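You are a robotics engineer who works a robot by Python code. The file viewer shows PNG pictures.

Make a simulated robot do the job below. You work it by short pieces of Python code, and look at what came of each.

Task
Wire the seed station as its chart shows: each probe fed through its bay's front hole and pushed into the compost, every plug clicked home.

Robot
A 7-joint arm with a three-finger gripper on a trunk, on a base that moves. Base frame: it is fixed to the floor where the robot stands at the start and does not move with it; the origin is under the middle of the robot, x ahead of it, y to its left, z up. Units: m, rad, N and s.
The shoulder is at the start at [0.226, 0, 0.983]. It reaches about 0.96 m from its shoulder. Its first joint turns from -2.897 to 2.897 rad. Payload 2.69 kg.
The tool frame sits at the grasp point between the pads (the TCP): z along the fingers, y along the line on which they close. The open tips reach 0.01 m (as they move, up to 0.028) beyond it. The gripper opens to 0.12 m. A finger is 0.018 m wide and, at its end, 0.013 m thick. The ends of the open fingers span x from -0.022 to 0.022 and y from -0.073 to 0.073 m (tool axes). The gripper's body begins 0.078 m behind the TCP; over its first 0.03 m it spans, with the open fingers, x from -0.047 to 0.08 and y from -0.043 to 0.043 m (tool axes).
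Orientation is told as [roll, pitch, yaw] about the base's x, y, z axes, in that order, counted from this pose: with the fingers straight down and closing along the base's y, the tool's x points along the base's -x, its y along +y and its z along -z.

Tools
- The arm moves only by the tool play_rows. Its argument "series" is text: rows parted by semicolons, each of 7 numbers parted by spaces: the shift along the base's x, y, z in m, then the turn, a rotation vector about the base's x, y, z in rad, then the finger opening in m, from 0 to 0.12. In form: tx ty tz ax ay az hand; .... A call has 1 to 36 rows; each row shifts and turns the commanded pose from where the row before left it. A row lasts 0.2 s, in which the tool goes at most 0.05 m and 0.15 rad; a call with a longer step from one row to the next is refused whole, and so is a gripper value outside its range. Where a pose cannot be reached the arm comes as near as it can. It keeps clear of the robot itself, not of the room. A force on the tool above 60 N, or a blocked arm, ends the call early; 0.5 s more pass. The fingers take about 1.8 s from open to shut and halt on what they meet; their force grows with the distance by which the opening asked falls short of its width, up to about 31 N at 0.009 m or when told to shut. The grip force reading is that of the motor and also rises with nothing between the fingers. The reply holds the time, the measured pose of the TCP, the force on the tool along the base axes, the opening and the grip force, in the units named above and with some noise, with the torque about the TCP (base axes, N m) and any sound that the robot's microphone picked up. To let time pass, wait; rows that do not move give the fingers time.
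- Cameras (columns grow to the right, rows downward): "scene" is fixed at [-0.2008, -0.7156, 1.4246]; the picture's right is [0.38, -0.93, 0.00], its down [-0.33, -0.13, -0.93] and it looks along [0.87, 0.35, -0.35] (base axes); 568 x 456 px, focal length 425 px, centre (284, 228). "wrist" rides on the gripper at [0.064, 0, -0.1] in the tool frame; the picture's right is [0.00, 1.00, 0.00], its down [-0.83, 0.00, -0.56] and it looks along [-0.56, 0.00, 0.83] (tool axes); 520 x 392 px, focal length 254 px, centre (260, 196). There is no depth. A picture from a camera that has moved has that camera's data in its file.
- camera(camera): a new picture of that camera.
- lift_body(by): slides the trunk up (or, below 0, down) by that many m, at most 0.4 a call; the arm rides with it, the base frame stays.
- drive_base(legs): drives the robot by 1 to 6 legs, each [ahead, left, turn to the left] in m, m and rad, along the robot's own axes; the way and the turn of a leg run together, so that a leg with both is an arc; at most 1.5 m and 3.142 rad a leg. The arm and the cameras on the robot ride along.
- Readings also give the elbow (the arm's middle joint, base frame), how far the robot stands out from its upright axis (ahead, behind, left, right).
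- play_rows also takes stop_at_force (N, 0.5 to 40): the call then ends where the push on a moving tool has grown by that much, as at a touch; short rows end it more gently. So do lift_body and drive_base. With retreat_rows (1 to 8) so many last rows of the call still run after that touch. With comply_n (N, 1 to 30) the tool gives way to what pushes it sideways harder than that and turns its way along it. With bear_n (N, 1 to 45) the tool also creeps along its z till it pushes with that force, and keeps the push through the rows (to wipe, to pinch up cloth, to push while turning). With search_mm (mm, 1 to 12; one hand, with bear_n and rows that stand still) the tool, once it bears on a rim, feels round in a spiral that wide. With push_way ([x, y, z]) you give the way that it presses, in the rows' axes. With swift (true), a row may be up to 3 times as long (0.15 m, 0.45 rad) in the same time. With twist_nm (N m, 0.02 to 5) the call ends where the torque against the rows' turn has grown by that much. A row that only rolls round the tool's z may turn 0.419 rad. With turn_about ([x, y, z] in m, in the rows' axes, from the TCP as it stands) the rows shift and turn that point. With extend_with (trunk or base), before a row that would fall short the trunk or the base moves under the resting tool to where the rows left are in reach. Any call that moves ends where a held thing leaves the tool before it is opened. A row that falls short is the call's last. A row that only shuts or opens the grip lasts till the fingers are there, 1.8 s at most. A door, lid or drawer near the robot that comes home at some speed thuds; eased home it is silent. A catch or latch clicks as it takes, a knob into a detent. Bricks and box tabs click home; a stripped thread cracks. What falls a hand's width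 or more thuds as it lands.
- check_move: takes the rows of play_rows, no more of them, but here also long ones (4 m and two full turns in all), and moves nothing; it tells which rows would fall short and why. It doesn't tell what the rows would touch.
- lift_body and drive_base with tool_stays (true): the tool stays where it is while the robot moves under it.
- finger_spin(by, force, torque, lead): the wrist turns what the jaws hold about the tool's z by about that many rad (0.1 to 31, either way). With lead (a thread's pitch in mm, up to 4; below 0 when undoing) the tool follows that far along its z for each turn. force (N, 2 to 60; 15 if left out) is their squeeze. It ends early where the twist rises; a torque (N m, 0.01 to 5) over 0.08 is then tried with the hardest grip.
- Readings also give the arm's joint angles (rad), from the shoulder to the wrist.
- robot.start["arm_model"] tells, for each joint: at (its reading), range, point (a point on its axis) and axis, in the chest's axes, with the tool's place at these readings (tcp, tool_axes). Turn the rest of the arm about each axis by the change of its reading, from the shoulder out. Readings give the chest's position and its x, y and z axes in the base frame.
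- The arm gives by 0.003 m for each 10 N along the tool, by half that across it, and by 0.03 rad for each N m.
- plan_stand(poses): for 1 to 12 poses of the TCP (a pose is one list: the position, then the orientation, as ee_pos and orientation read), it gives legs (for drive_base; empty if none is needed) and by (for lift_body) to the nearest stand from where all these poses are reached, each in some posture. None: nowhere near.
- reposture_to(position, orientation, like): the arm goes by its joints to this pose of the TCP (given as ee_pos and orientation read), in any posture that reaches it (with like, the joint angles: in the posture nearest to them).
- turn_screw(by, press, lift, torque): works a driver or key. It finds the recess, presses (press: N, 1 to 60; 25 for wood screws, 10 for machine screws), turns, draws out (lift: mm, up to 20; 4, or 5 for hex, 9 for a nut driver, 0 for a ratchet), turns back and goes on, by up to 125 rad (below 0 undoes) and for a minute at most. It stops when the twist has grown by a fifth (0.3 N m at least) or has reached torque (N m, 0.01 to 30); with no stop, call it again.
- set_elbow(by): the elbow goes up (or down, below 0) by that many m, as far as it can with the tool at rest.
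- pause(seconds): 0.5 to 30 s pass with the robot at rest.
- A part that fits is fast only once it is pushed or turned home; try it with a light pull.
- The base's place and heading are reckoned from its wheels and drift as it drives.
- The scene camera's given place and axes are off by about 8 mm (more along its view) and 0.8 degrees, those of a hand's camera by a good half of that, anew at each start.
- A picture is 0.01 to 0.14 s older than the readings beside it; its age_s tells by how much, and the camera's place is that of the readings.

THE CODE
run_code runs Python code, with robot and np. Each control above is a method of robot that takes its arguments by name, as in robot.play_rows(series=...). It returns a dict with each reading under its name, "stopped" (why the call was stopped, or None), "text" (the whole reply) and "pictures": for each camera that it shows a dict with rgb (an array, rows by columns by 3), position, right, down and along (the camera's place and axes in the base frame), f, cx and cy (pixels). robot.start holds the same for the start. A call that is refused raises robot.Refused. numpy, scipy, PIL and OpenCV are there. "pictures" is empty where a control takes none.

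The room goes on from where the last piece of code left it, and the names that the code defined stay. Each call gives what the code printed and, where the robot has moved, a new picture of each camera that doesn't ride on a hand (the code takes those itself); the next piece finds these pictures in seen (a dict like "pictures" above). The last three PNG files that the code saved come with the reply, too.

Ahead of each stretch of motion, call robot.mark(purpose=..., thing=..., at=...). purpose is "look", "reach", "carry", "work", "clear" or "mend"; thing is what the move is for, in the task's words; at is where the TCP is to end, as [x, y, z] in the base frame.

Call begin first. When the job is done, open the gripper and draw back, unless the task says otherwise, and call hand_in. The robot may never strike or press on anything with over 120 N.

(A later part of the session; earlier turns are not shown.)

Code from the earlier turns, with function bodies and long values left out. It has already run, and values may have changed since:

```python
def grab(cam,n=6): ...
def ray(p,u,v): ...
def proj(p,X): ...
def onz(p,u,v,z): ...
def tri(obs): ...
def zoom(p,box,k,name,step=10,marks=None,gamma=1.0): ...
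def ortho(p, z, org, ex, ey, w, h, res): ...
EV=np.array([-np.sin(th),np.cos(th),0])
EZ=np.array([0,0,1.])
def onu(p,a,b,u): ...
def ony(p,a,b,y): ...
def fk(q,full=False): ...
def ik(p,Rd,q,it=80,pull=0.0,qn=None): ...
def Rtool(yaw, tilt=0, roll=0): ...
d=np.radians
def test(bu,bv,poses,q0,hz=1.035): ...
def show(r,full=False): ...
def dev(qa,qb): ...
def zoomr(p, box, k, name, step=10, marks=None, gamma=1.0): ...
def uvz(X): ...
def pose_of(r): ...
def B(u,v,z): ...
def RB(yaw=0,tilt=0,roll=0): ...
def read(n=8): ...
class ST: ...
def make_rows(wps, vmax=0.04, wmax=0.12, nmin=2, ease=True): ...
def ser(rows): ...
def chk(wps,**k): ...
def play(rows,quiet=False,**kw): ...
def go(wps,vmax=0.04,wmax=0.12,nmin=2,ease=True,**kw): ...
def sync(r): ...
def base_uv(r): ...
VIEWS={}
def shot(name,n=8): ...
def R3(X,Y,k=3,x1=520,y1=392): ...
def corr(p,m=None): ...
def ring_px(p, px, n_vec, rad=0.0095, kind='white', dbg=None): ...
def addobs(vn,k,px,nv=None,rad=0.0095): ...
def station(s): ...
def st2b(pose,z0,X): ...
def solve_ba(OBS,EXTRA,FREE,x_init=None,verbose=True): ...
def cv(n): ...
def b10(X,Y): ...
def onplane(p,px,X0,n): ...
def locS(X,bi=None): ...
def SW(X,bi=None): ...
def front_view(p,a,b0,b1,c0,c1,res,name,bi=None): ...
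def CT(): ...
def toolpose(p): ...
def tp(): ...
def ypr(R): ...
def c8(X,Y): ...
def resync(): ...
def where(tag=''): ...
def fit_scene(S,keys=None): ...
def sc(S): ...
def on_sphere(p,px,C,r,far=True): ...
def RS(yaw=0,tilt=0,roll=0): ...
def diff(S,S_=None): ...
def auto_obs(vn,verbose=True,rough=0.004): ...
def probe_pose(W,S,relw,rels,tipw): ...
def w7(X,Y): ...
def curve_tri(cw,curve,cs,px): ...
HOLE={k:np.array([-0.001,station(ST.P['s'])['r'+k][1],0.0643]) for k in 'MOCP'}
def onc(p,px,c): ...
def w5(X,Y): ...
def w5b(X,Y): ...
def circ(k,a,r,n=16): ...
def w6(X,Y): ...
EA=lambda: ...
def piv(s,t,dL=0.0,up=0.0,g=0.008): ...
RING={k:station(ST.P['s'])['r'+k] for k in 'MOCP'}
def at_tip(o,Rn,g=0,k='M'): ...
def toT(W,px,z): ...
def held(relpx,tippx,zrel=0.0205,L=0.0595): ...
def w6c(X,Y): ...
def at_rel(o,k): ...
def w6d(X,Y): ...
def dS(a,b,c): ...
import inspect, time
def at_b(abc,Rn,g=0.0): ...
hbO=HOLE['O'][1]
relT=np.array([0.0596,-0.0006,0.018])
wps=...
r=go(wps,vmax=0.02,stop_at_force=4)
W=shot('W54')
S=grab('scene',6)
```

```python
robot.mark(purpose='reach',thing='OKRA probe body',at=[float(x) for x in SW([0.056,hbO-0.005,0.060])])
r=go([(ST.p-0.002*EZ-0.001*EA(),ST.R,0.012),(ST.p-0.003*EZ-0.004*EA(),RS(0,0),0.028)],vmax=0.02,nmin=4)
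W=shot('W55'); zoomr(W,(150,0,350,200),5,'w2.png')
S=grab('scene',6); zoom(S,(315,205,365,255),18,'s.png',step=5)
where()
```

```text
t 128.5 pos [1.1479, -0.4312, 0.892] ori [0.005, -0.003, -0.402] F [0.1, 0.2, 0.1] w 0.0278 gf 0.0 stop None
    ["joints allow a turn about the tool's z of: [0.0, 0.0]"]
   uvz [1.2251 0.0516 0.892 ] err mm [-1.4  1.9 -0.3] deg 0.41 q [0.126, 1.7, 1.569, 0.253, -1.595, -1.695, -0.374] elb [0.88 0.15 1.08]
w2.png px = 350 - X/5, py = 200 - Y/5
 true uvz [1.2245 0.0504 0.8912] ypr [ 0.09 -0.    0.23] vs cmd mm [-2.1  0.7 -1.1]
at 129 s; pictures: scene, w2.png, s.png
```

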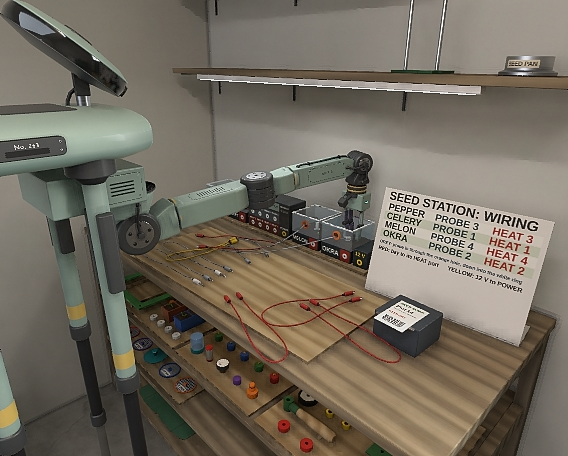

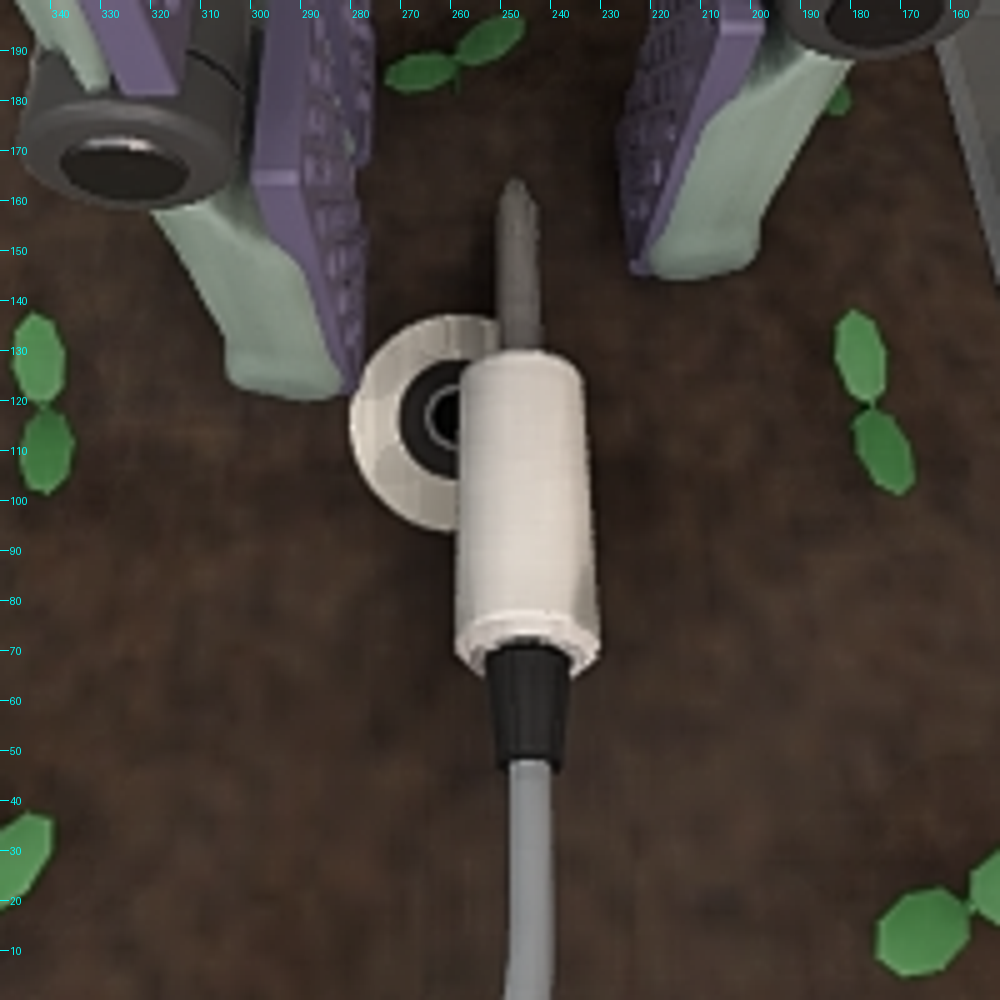

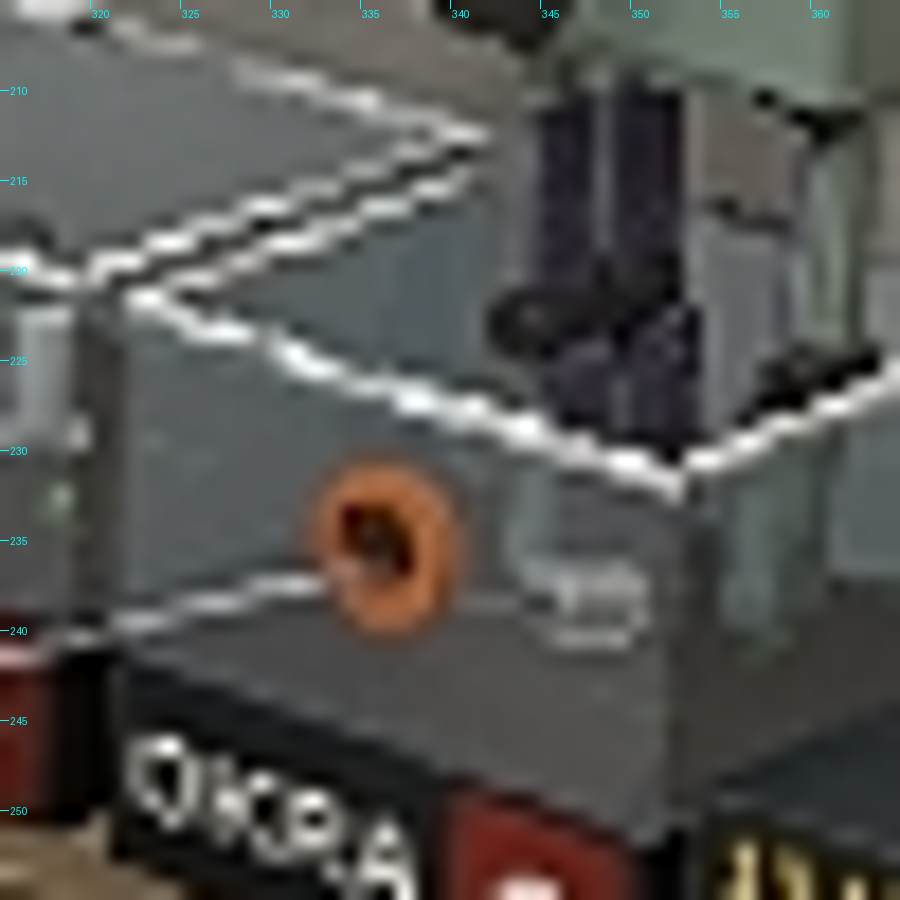

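```python
Wc=corr(W); Sc=sc(S)
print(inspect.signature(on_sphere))
for ct in (0.030,0.032,0.034):
    tipS=onc(Wc,(247,164),ct)
    for near in (True,False):
        X=on_sphere(Wc,(244.3,47),SW(tipS),0.0595,near)
        relS=locS(X); e=tipS-relS; e/=np.linalg.norm(e)
        print(ct,near,np.round(tipS*1000,1),np.round(relS*1000,1),'slope %.1f'%np.degrees(np.arcsin(-e[2])),'scene rel',proj(Sc,X),'rear',proj(Sc,SW(relS+0.009*e)),'wr rear',proj(Wc,SW(relS+0.009*e)), 'width px',0.0118*254/((SW(relS+0.009*e)-Wc['position'])@Wc['along']))
```

```text
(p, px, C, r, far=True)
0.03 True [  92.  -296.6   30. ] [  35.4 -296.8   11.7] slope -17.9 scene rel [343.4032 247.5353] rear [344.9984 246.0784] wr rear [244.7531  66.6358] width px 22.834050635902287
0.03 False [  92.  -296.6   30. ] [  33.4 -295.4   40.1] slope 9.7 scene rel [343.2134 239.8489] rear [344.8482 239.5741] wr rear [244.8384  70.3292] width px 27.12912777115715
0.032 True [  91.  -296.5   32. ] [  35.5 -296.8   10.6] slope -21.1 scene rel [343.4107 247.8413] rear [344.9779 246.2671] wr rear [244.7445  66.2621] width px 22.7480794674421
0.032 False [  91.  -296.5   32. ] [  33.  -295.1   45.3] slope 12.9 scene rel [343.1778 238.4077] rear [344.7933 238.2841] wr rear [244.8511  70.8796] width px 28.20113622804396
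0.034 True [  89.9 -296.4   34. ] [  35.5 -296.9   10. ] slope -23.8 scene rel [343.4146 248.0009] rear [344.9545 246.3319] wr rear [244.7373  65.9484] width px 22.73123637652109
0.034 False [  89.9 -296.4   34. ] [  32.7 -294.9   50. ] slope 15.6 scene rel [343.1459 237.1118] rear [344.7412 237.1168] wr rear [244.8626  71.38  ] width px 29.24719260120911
at 129 s; pictures: none, as the robot has not moved
```

```python
pg=SW([0.0548,-0.2958,0.0605])
robot.mark(purpose='reach',thing='OKRA probe body',at=[float(x) for x in pg])
r=go([(pg+0.012*EA()+0.001*EZ,RS(-1,0),0.026),(pg,RS(-1.3,0),0.02)],vmax=0.02)
W=shot('W56'); Wc=corr(W); pT,RT=toolpose(W)
rel0=SW([0.0329,-0.295,0.0476]); tip0=SW([0.0905,-0.2964,0.033]); e0=(tip0-rel0)/np.linalg.norm(tip0-rel0)
print('centre in tool',RT.T@(rel0+0.022*e0-pT))
zoomr(W,(190,90,310,240),6,'w2.png',marks=[proj(Wc,X) for X in (rel0,tip0,rel0+0.009*e0)])
where()
```

```text
t 129.4 pos [1.1164, -0.4189, 0.892] ori [0.007, -0.004, -0.423] F [0.6, 0.5, 0.7] w 0.0193 gf 0.1 stop None
    ["joints allow a turn about the tool's z of: [3.491, -2.269]"]
   uvz [1.1913 0.0506 0.892 ] err mm [ 0.4  1.7 -0.8] deg 0.48 q [-0.138, 1.73, 1.593, 0.803, -1.693, -1.667, -0.644] elb [0.89 0.24 1.09]
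centre in tool [ 0.0013 -0.0002  0.0177]
w2.png px = 310 - X/6, py = 240 - Y/6
 true uvz [1.1916 0.0492 0.8922] ypr [-0.92  0.19  0.44] vs cmd mm [ 0.7  0.3 -0.6]
at 129 s; pictures: scene, w2.png
```

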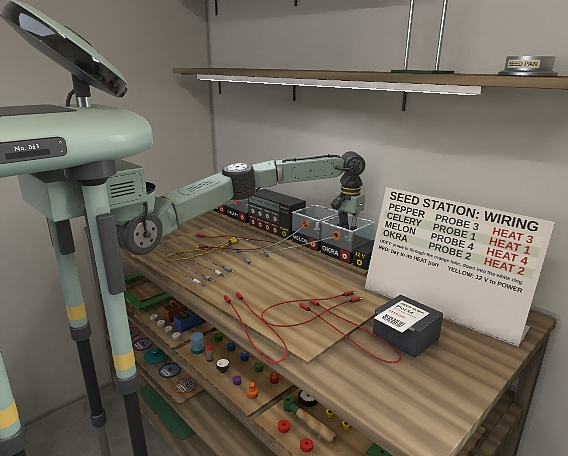

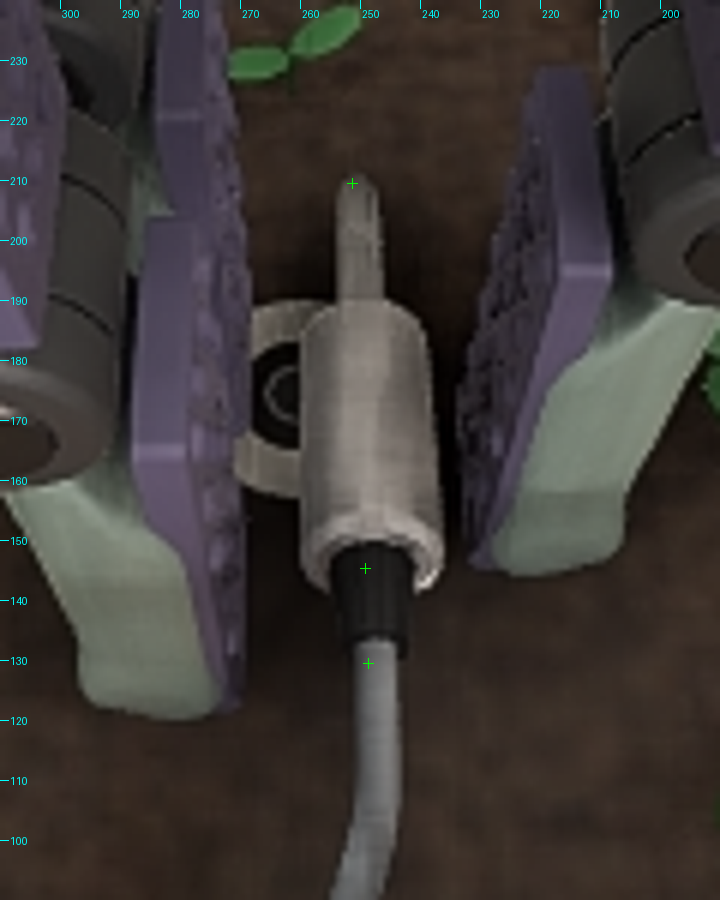

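```python
r=go([(ST.p-0.0015*EA()-0.0005*EV,ST.R,0.008)],nmin=3)
r=play([[0,0,0,0,0,0,0.008]])
W=shot('W57'); zoomr(W,(190,90,310,240),6,'w1.png')
PpT=np.array([0.0,0.0,0.0172]); L0=0.0378
Tw=SW([0.121,hbO,0.072])
print([np.round(locS(piv(s_,t_)[0]),4) for s_,t_ in ((15,0),(30,1),(45,6),(57,14),(66,23))])
pw_=piv(15,0)
robot.mark(purpose='carry',thing='OKRA probe, turned upright against the back wall',at=[float(x) for x in piv(66,23)[0]])
r=go([(ST.p+0.014*EZ+0.004*EA(),ST.R,0.008),(pw_[0]-0.005*EA(),pw_[1],0.008)],vmax=0.02)
W=shot('W58'); zoomr(W,(190,90,310,240),6,'w2.png')
S=grab('scene',6); zoom(S,(315,200,375,255),15,'s.png',step=5)
where()
```

```text
t 130.4 pos [1.1148, -0.4192, 0.8917] ori [0.007, -0.004, -0.423] F [-0.1, 0.3, 0.7] w 0.0116 gf 10.9 stop None
    ["joints allow a turn about the tool's z of: [3.491, -2.269]"]
   uvz [1.19   0.0497 0.8917] err mm [ 0.6  1.3 -1.1] deg 0.48 q [-0.138, 1.73, 1.592, 0.805, -1.693, -1.667, -0.646] elb [0.89 0.24 1.09]
t 130.7 pos [1.1147, -0.4192, 0.8917] ori [0.007, -0.004, -0.423] F [0.1, 0.8, 0.9] w 0.0116 gf 11.0 stop None
    ['mean force: [0.29, -0.12, 1.14]', "joints allow a turn about the tool's z of: [3.491, -2.269]"]
   uvz [1.1899 0.0497 0.8917] err mm [ 0.5  1.3 -1.1] deg 0.48 q [-0.138, 1.73, 1.592, 0.805, -1.693, -1.667, -0.646] elb [0.89 0.24 1.09]
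w1.png px = 310 - X/6, py = 240 - Y/6
[array([ 0.0845, -0.2897,  0.099 ]), array([ 0.088 , -0.2897,  0.1081]), array([ 0.0925, -0.2897,  0.1158]), array([ 0.0963, -0.2897,  0.1204]), array([ 0.0989, -0.2897,  0.1224])]
t 131.8 pos [1.1405, -0.4228, 0.931] ori [0.003, 0.002, -0.4] F [-0.6, -0.3, 0.1] w 0.0116 gf 10.8 stop None
    ["joints allow a turn about the tool's z of: [3.491, -2.443]"]
   uvz [1.215  0.0564 0.931 ] err mm [-0.6  1.4 -0.3] deg 0.24 q [0.035, 1.765, 1.587, 0.417, -1.663, -1.744, -0.456] elb [0.88 0.18 1.1 ]
w2.png px = 310 - X/6, py = 240 - Y/6
 true uvz [1.2166 0.0548 0.928 ] ypr [ 0.26 -0.09  0.26] vs cmd mm [ 1.  -0.3 -3.3]
at 132 s; pictures: scene, w1.png, w2.png, s.png
```

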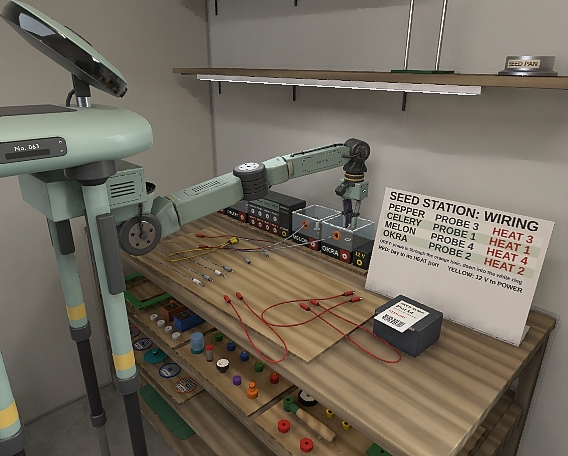

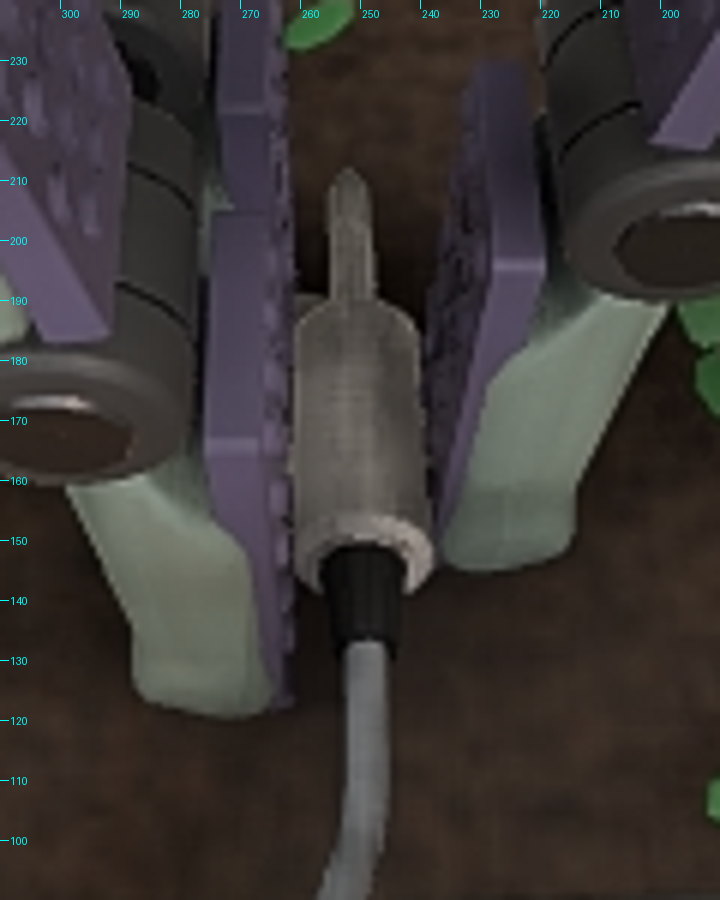

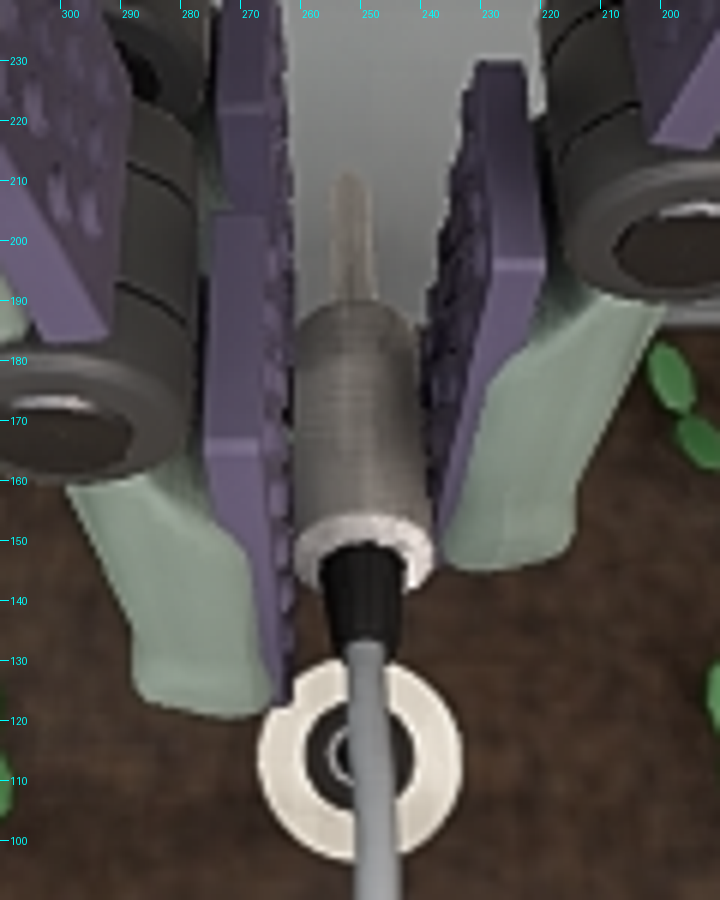

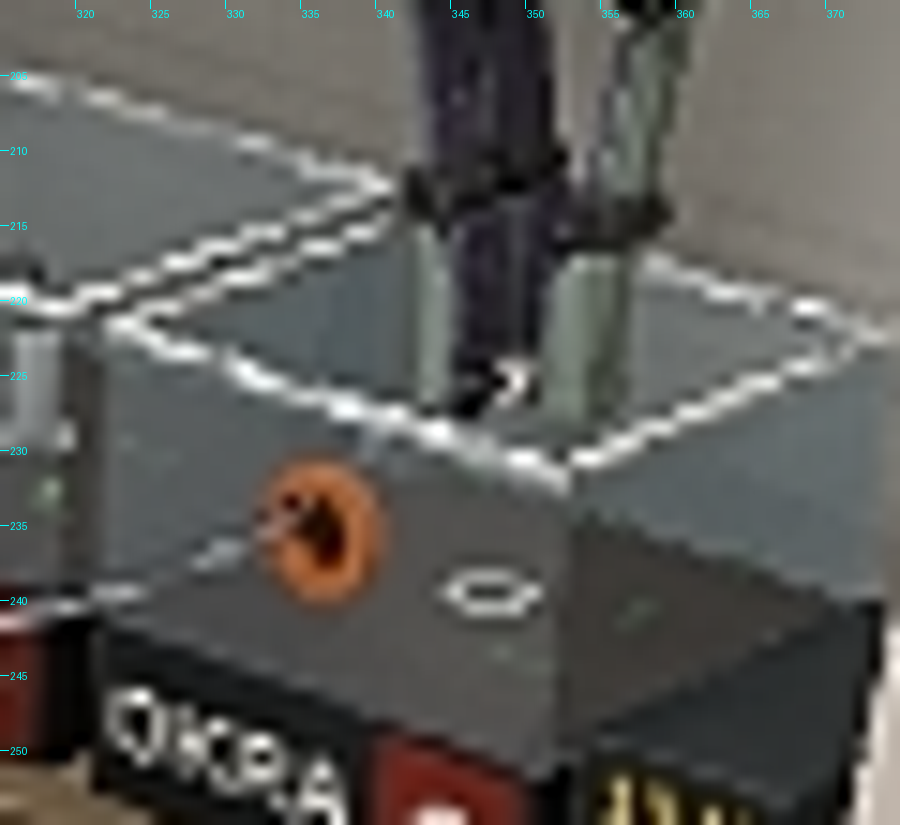

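```python
print(held((249,133),(252,211.7),zrel=0.0115))
r=go([(ST.p+0.009*EA(),ST.R,0.008)],vmax=0.002,stop_at_force=1.8)
print(r['stopped'])
pT,RT=tp(); print(locS(pT), locS(ST.p))
Tw=ST.p+ST.R@PpT+L0*(np.cos(d(15))*EA()-np.sin(d(15))*EZ)
print('Tw',locS(Tw))
```

```text
rel [0.0212 0.0001 0.0115] tip [-0.0364 -0.      0.0265] droop 14.6 side -0.2
(array([0.0212, 0.0001, 0.0115]), array([-0.9676, -0.0025,  0.2524]))
t 134.0 pos [1.1464, -0.4232, 0.9298] ori [0.003, -0.002, -0.4] F [0.0, -0.4, -1.2] w 0.0116 gf 10.7 stop None
    ["joints allow a turn about the tool's z of: [0.0, 0.0]"]
   uvz [1.2206 0.0584 0.9298] err mm [-4.   3.3 -1.5] deg 0.24 q [0.12, 1.756, 1.564, 0.248, -1.606, -1.751, -0.368] elb [0.88 0.15 1.1 ]
None
[ 0.0845 -0.2887  0.0975] [ 0.0885 -0.2897  0.099 ]
Tw [ 0.125  -0.2897  0.072 ]
at 134 s; pictures: scene
```

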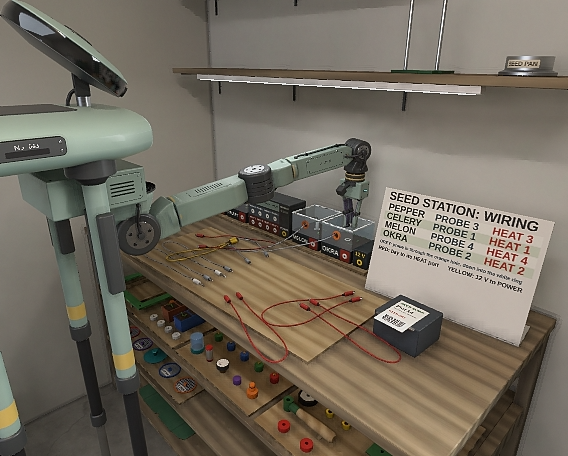

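```python
print(r['text'])
Tw=SW([0.1222,hbO,0.071])
arc=[(12,3.5),(22,6),(34,9),(46,14),(56,20)]
print([np.round(locS(piv(s_,t_)[0]),4) for s_,t_ in arc])
print(chk([piv(s_,t_) for s_,t_ in arc])['text'])
```

```text
time_s: 134.0
ee_pos: [1.1464, -0.4232, 0.9298]
orientation: [0.003, -0.002, -0.4]
contact_force: [0.0, -0.4, -1.2]
moment: [-0.01, 0.0, 0.01]
grip_width: 0.0116
grip_force: 10.7
joint angles: [0.12, 1.756, 1.564, 0.248, -1.606, -1.751, -0.368]
elbow: [0.866, -0.2033, 1.1004]
joints allow a turn about the tool's z of: [0.0, 0.0]
trunk travel left (down, up): [-0.611, 0.003]
robot x, y, heading: [0.3665, 0.0892, -0.399]
stands out: [0.963, 0.306, 0.306, 0.306]
chest position: [0.4836, 0.0405, 1.0335]
chest axes: [[0.922, -0.3872, 0.0], [0.3872, 0.922, 0.0], [0.0, 0.0, 1.0]]
[array([ 0.0842, -0.2897,  0.096 ]), array([ 0.0854, -0.2897,  0.1023]), array([ 0.0882, -0.2897,  0.1091]), array([ 0.0918, -0.2897,  0.1149]), array([ 0.0952, -0.2897,  0.1185])]
every row is in reach
every row is in reach
at 134 s; pictures: scene
```

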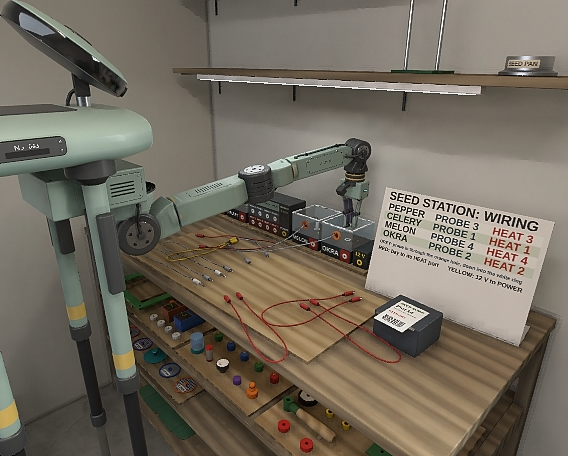

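```python
r=go([piv(12,3.5)],vmax=0.003,wmax=0.03,stop_at_force=5)
where()
if r['stopped'] is None:
    r=go([piv(s_,t_) for s_,t_ in arc[1:3]],vmax=0.004,wmax=0.03,stop_at_force=8)
W=shot('W59'); zoomr(W,(190,90,310,240),6,'w2.png')
S=grab('scene',6); zoom(S,(315,200,375,255),15,'s.png',step=5)
where()
```

```text
t 135.3 pos [1.1422, -0.4236, 0.9268] ori [0.006, -0.062, -0.401] F [0.1, -0.5, -0.2] w 0.0116 gf 10.8 stop None
    ["joints allow a turn about the tool's z of: [3.491, -2.443]"]
   uvz [1.2169 0.0564 0.9268] err mm [-3.4  1.3 -1.5] deg 0.38 q [-0.065, 1.752, 1.538, 0.625, -1.611, -1.688, -0.562] elb [0.89 0.22 1.1 ]
 true uvz [1.219  0.0544 0.927 ] ypr [0.21 3.48 0.29] vs cmd mm [-1.2 -0.7 -1.3]
t 137.1 pos [1.1425, -0.4234, 0.938] ori [0.005, -0.138, -0.405] F [-2.7, 0.9, 0.4] w 0.011 gf 10.5 stop stopped in row 6: the force on the tool changed by as much as was asked; the commanded pose now lies on the row's line, as far along as the tool got
    ["joints allow a turn about the tool's z of: [3.665, -2.269]", "stopped in row 6: the force on the tool changed by as much as was asked; the commanded pose now lies on the row's line, as far along as the tool got"]
   uvz [1.2171 0.0567 0.938 ] err mm [0. 0. 0.] deg 0.0 q [-0.143, 1.766, 1.52, 0.787, -1.587, -1.635, -0.641] elb [0.88 0.24 1.1 ]
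w2.png px = 310 - X/6, py = 240 - Y/6
 true uvz [1.2192 0.0573 0.9368] ypr [0.05 7.93 0.3 ] vs cmd mm [ 2.1  0.7 -1.2]
at 137 s; pictures: scene, w2.png, s.png
```

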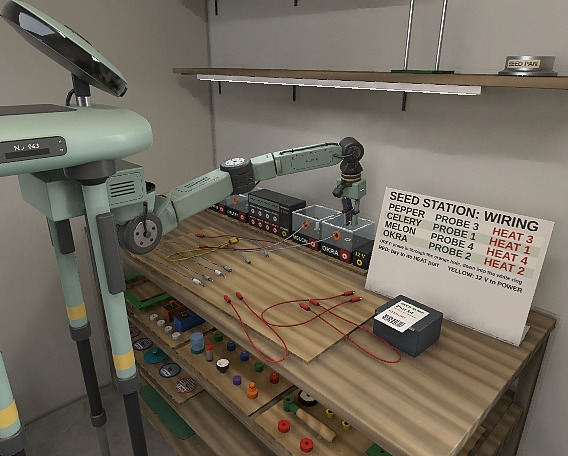

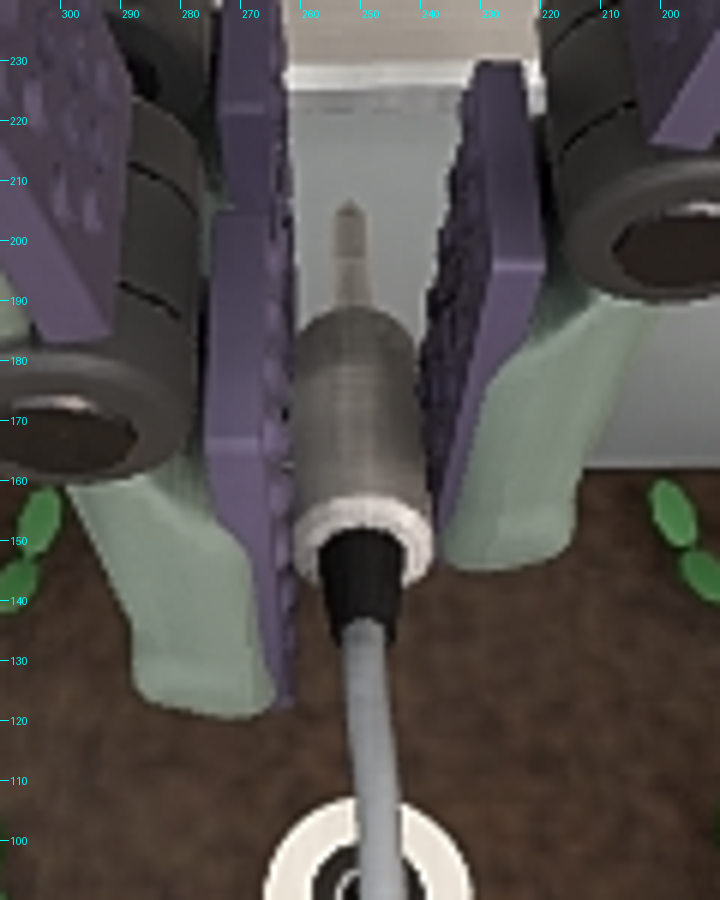

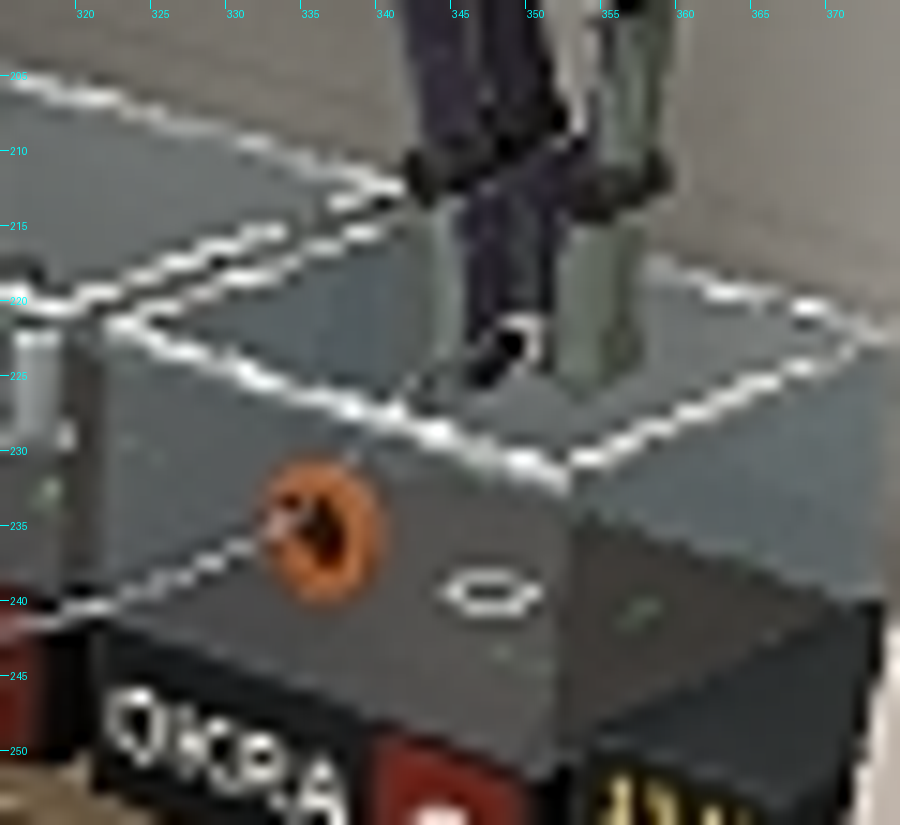

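```python
def probe_in_hand(W,rearpx,tippx,cen0):
    # body turns about a fixed point of the tool: fit angle and small shifts
    from scipy.optimize import least_squares
    C=CT()
    def f(q):
        ang,dx,dz=q
        c=np.array([cen0[0]+dx,0,cen0[2]+dz]); e=np.array([-np.cos(ang),0,np.sin(ang)])
        return [proj(C,c-0.0125*e)[1]-rearpx[1],proj(C,c+0.0380*e)[1]-tippx[1],dz*300,dx*100]
    q=least_squares(f,[0.5,0,0]).x
    c=np.array([cen0[0]+q[1],0,cen0[2]+q[2]]); e=np.array([-np.cos(q[0]),0,np.sin(q[0])])
    pT,RT=toolpose(W)
    print('angle %.1f'%np.degrees(q[0]),'centre',np.round(c*1000,1),'tip S',np.round(locS(pT+RT@(c+0.038*e))*1000,1),'centre S',np.round(locS(pT+RT@c)*1000,1),'slope %.1f'%np.degrees(np.arcsin(-(RT@e)[2])))
    return c,e
probe_in_hand(VIEWS['W58'],(249.5,146.6),(252,211.7),PpT)
c_,e_=probe_in_hand(W,(249.5,148.8),(251.8,206.7),PpT)
```

```text
angle 13.2 centre [ 1.1  0.  17.3] tip S [ 116.3 -289.8   69.8] centre S [  79.3 -289.8   78.6] slope 13.3
angle 19.5 centre [ 0.9  0.  17.2] tip S [ 121.8 -287.4   79.7] centre S [  84.6 -287.4   87.3] slope 11.5
at 137 s; pictures: none, as the robot has not moved
```

```python
PpT=np.array([0.0005,0.0,0.0172]); L0=0.038
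Tw=ST.p+ST.R@(c_+0.038*e_)+0.0008*EA()
print(locS(Tw))
arc=[(16,8),(26,8),(38,9)]
print([np.round(locS(piv(s_,t_)[0]),4) for s_,t_ in arc], locS(ST.p))
r=go([piv(s_,t_) for s_,t_ in arc],vmax=0.003,wmax=0.03,stop_at_force=18)
W=shot('W60'); zoomr(W,(190,90,310,240),6,'w2.png')
S=grab('scene',6); zoom(S,(315,200,375,255),15,'s.png',step=5)
where()
```

```text
[ 0.1205 -0.2882  0.0809]
[array([ 0.0821, -0.2882,  0.1085]), array([ 0.0845, -0.2882,  0.1147]), array([ 0.0884, -0.2882,  0.1214])] [ 0.081  -0.2881  0.1057]
t 139.1 pos [1.151, -0.4276, 0.9539] ori [-0.002, -0.161, -0.396] F [-2.0, 0.3, -0.7] w 0.011 gf 10.8 stop None
    ["joints allow a turn about the tool's z of: [3.491, -2.269]"]
   uvz [1.2266 0.0561 0.9539] err mm [ 2.1 -0.4  0.3] deg 0.27 q [-0.115, 1.782, 1.51, 0.726, -1.574, -1.637, -0.616] elb [0.88 0.23 1.11]
w2.png px = 310 - X/6, py = 240 - Y/6
 true uvz [1.2275 0.0545 0.9533] ypr [ 0.58  9.28 -0.09] vs cmd mm [ 3.  -2.1 -0.3]
at 140 s; pictures: scene, w2.png, s.png
```

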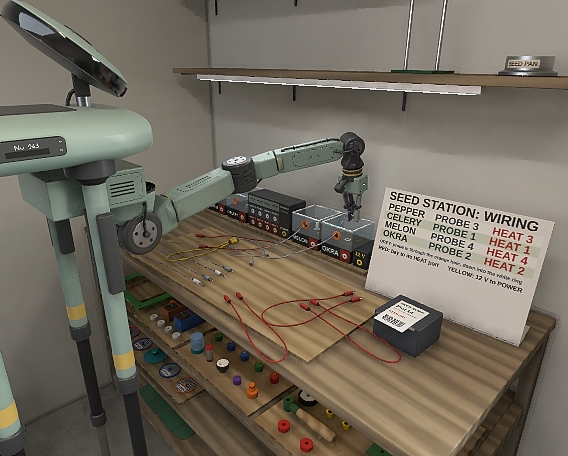

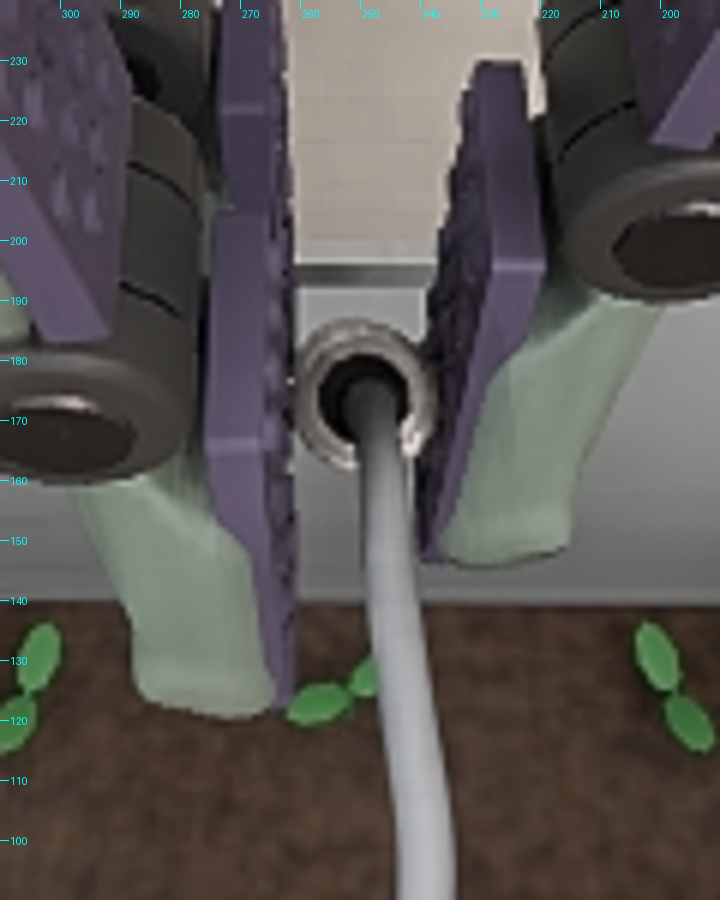

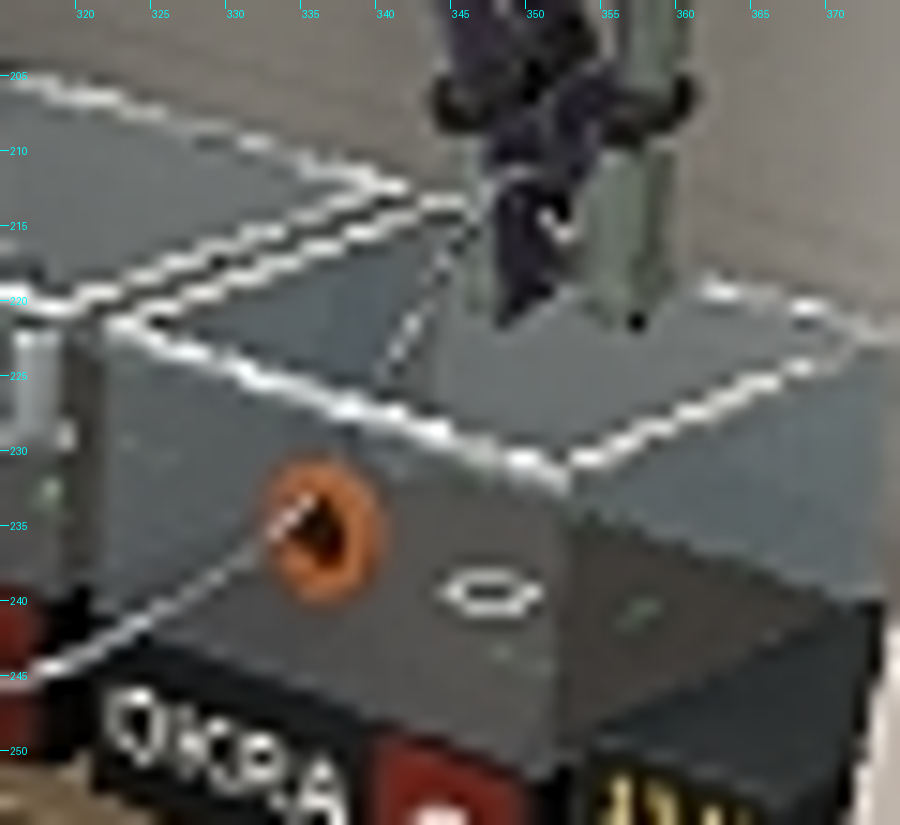

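```python
C=CT()
dirc=ray(C,249.3,174.5) if len(inspect.signature(ray).parameters)==3 else ray(C,(249.3,174.5))
print(dirc)
dv=np.array(dirc[1]) if isinstance(dirc,tuple) else np.array(dirc); dv=dv/np.linalg.norm(dv)
cen=C['position']+dv*((0.018-C['position'][2])/dv[2])
print('centre',cen,'angle',np.degrees(np.arctan2(dv[2],-dv[0])))
pT,RT=toolpose(W)
print('tip S',locS(pT+RT@(cen+0.038*dv)))
PpT=cen.copy(); PpT[1]=0
Tw=ST.p+ST.R@(cen+0.038*dv); Tw=Tw+EV*((ST.p-Tw)@EV)
s_now=np.degrees(np.arcsin(-(ST.R@dv)[2])); print(s_now)
arc=[(s_now+5,13),(s_now+11,18)]
print([np.round(locS(piv(s_,t_)[0]),4) for s_,t_ in arc], locS(ST.p))
r=go([piv(s_,t_) for s_,t_ in arc],vmax=0.003,wmax=0.03,stop_at_force=12)
W=shot('W61'); zoomr(W,(190,110,310,260),6,'w2.png')
S=grab('scene',6); zoom(S,(315,195,375,250),15,'s.png',step=5)
where()
```

```text
(array([ 0.0635,  0.0052, -0.1016]), array([-0.493 , -0.0422,  0.869 ]))
centre [-0.0044 -0.0006  0.018 ] angle 60.42984156320077
tip S [ 0.1224 -0.2925  0.0744]
51.36594453456339
[array([ 0.0898, -0.2883,  0.1228]), array([ 0.0919, -0.2883,  0.124 ])] [ 0.0884 -0.2882  0.1214]
t 141.4 pos [1.1561, -0.4283, 0.9551] ori [0.002, -0.321, -0.397] F [-1.5, 1.2, 0.0] w 0.011 gf 10.0 stop None
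    ["joints allow a turn about the tool's z of: [3.665, -2.269]"]
   uvz [1.2315 0.0575 0.9551] err mm [ 3.6  1.  -1.2] deg 0.42 q [-0.241, 1.784, 1.504, 0.998, -1.492, -1.511, -0.766] elb [0.88 0.28 1.12]
w2.png px = 310 - X/6, py = 260 - Y/6
 true uvz [1.2305 0.0561 0.9537] ypr [ 0.66 18.35 -0.03] vs cmd mm [ 2.6 -0.4 -2.6]
at 141 s; pictures: scene, w2.png, s.png
```

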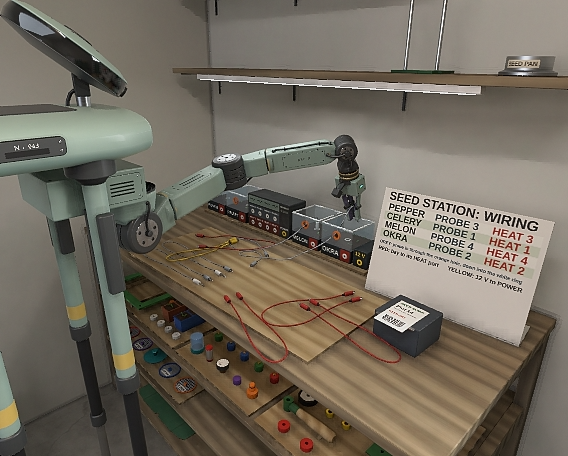

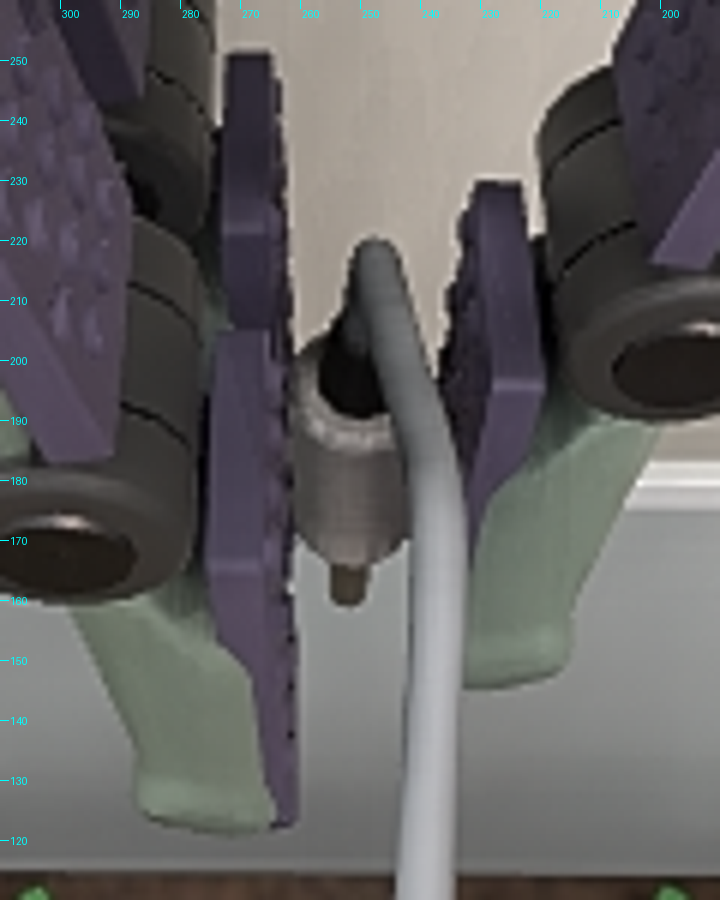

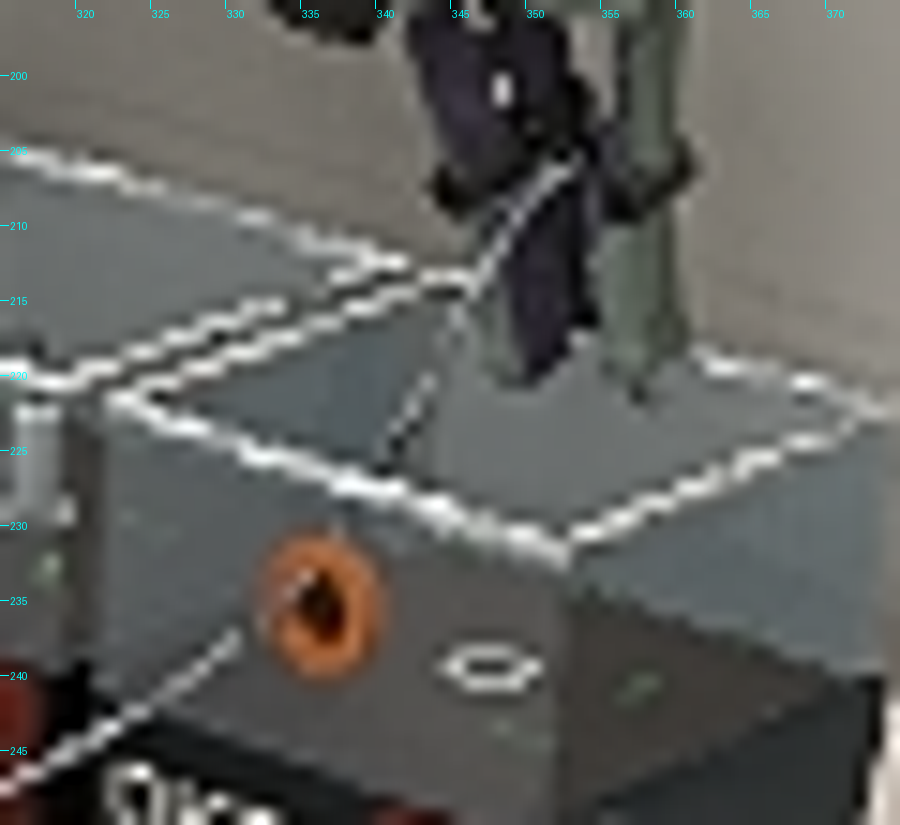

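```python
zoomr(W,(228,150,272,215),15,'w2.png',step=5,gamma=0.8)
from scipy.optimize import least_squares
def fit_upright(rear_near,sh_near,tip,zc=0.018,wz=300,R_=0.0058):
    C=CT()
    def f(q):
        ang,x,z_=q
        c=np.array([x,0,z_]); e=np.array([-np.cos(ang),0,np.sin(ang)]); n=np.array([np.sin(ang),0,np.cos(ang)])
        return [proj(C,c-0.013*e+R_*n)[1]-rear_near,proj(C,c+0.013*e+R_*n)[1]-sh_near,proj(C,c+0.0365*e+0.0008*n)[1]-tip,(z_-zc)*wz]
    o=least_squares(f,[1.4,0,zc]); q=o.x
    e=np.array([-np.cos(q[0]),0,np.sin(q[0])]); c=np.array([q[1],0,q[2]])
    print('angle %.1f'%np.degrees(q[0]),'centre',np.round(c*1000,1),'tip',np.round((c+0.038*e)*1000,1),'res',np.round(o.fun,2))
    return c,e
for zc in (0.015,0.018,0.021): c_,e_=fit_upright(185.5,165.5,159.3,zc)
```

```text
w2.png px = 272 - X/15, py = 215 - Y/15
angle 84.1 centre [-8.9  0.  15. ] tip [-12.8   0.   52.8] res [ 0.02 -0.04  0.02  0.01]
angle 84.6 centre [-10.6   0.   18. ] tip [-14.2   0.   55.8] res [-0.03  0.07 -0.04 -0.01]
angle 85.0 centre [-12.3   0.   20.9] tip [-15.6   0.   58.8] res [-0.07  0.17 -0.1  -0.03]
at 141 s; pictures: w2.png
```

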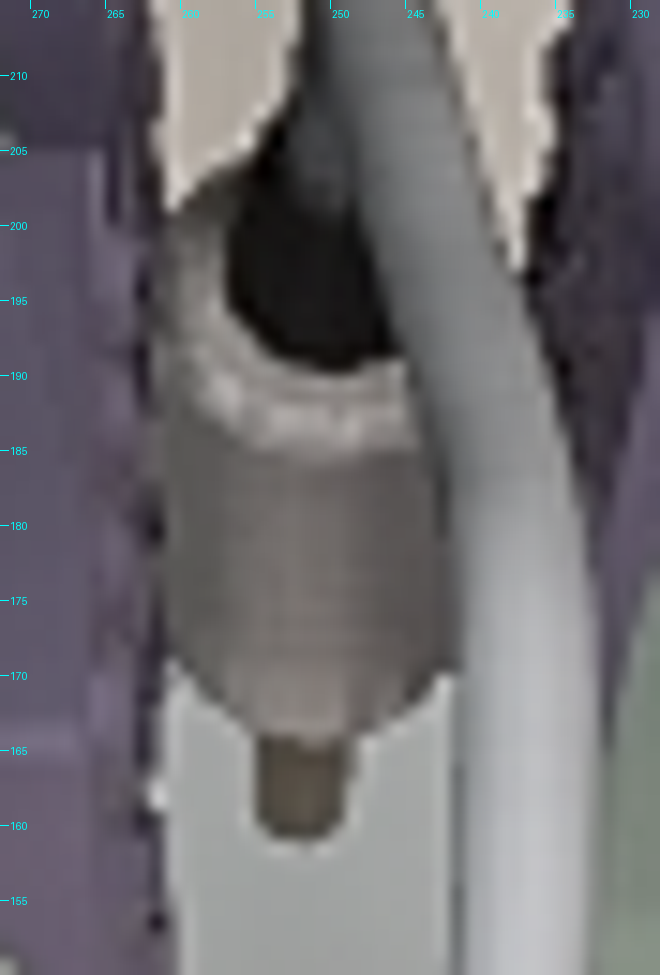

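```python
c_,e_=fit_upright(185.0,165.5,159.0,0.011)
pT,RT=toolpose(W)
print('tip on wall',locS(pT+RT@(c_+0.038*e_)))
C=CT(); o_,dv=ray(C,252.0,160.2); dv=dv/np.linalg.norm(dv)
zt=(c_+0.038*e_)[2]
tipT=o_+dv*((zt-o_[2])/dv[2]); print('tipT',tipT)
Rn=RS(0,-3)
pA=SW(RING['O'])-Rn@(tipT+0.010*dv)
off=tp()[0]-ST.p; print('offset',uvz(off)*1000)
print(locS(pA))
robot.mark(purpose='carry',thing='OKRA probe, to the white ring',at=[float(x) for x in pA])
wps=[(ST.p-0.016*EA()-0.004*EZ,RS(0,12),0.008),(pA-0.002*EA(),Rn,0.008)]
r=go(wps,vmax=0.015,wmax=0.06,stop_at_force=6)
W=shot('W62'); Wc=corr(W)
zoomr(W,(210,120,290,220),9,'w2.png',marks=[proj(Wc,SW(RING['O']))])
S=grab('scene',6); zoom(S,(315,200,375,255),15,'s.png',step=5)
where()
```

```text
angle 83.5 centre [-6.5  0.  11.3] tip [-10.9   0.   49. ] res [ 0.18 -0.43  0.25  0.08]
tip on wall [ 0.1202 -0.2886  0.0783]
tipT [-0.0113 -0.0001  0.049 ]
offset [ 2.5538 -0.4149 -2.555 ]
[ 0.0534 -0.2893  0.0891]
t 144.2 pos [1.1168, -0.4133, 0.9204] ori [0.001, 0.039, -0.396] F [0.2, -0.8, -0.5] w 0.011 gf 9.9 stop None
    ["joints allow a turn about the tool's z of: [3.491, -2.443]"]
   uvz [1.1895 0.0559 0.9204] err mm [ 2.   0.5 -0.9] deg 0.77 q [-0.089, 1.74, 1.518, 0.679, -1.658, -1.768, -0.604] elb [0.89 0.23 1.1 ]
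w2.png px = 290 - X/9, py = 220 - Y/9
 true uvz [1.1906 0.0546 0.9196] ypr [ 0.6  -2.29  0.17] vs cmd mm [ 3.  -0.8 -1.7]
at 144 s; pictures: scene, w2.png, s.png
```

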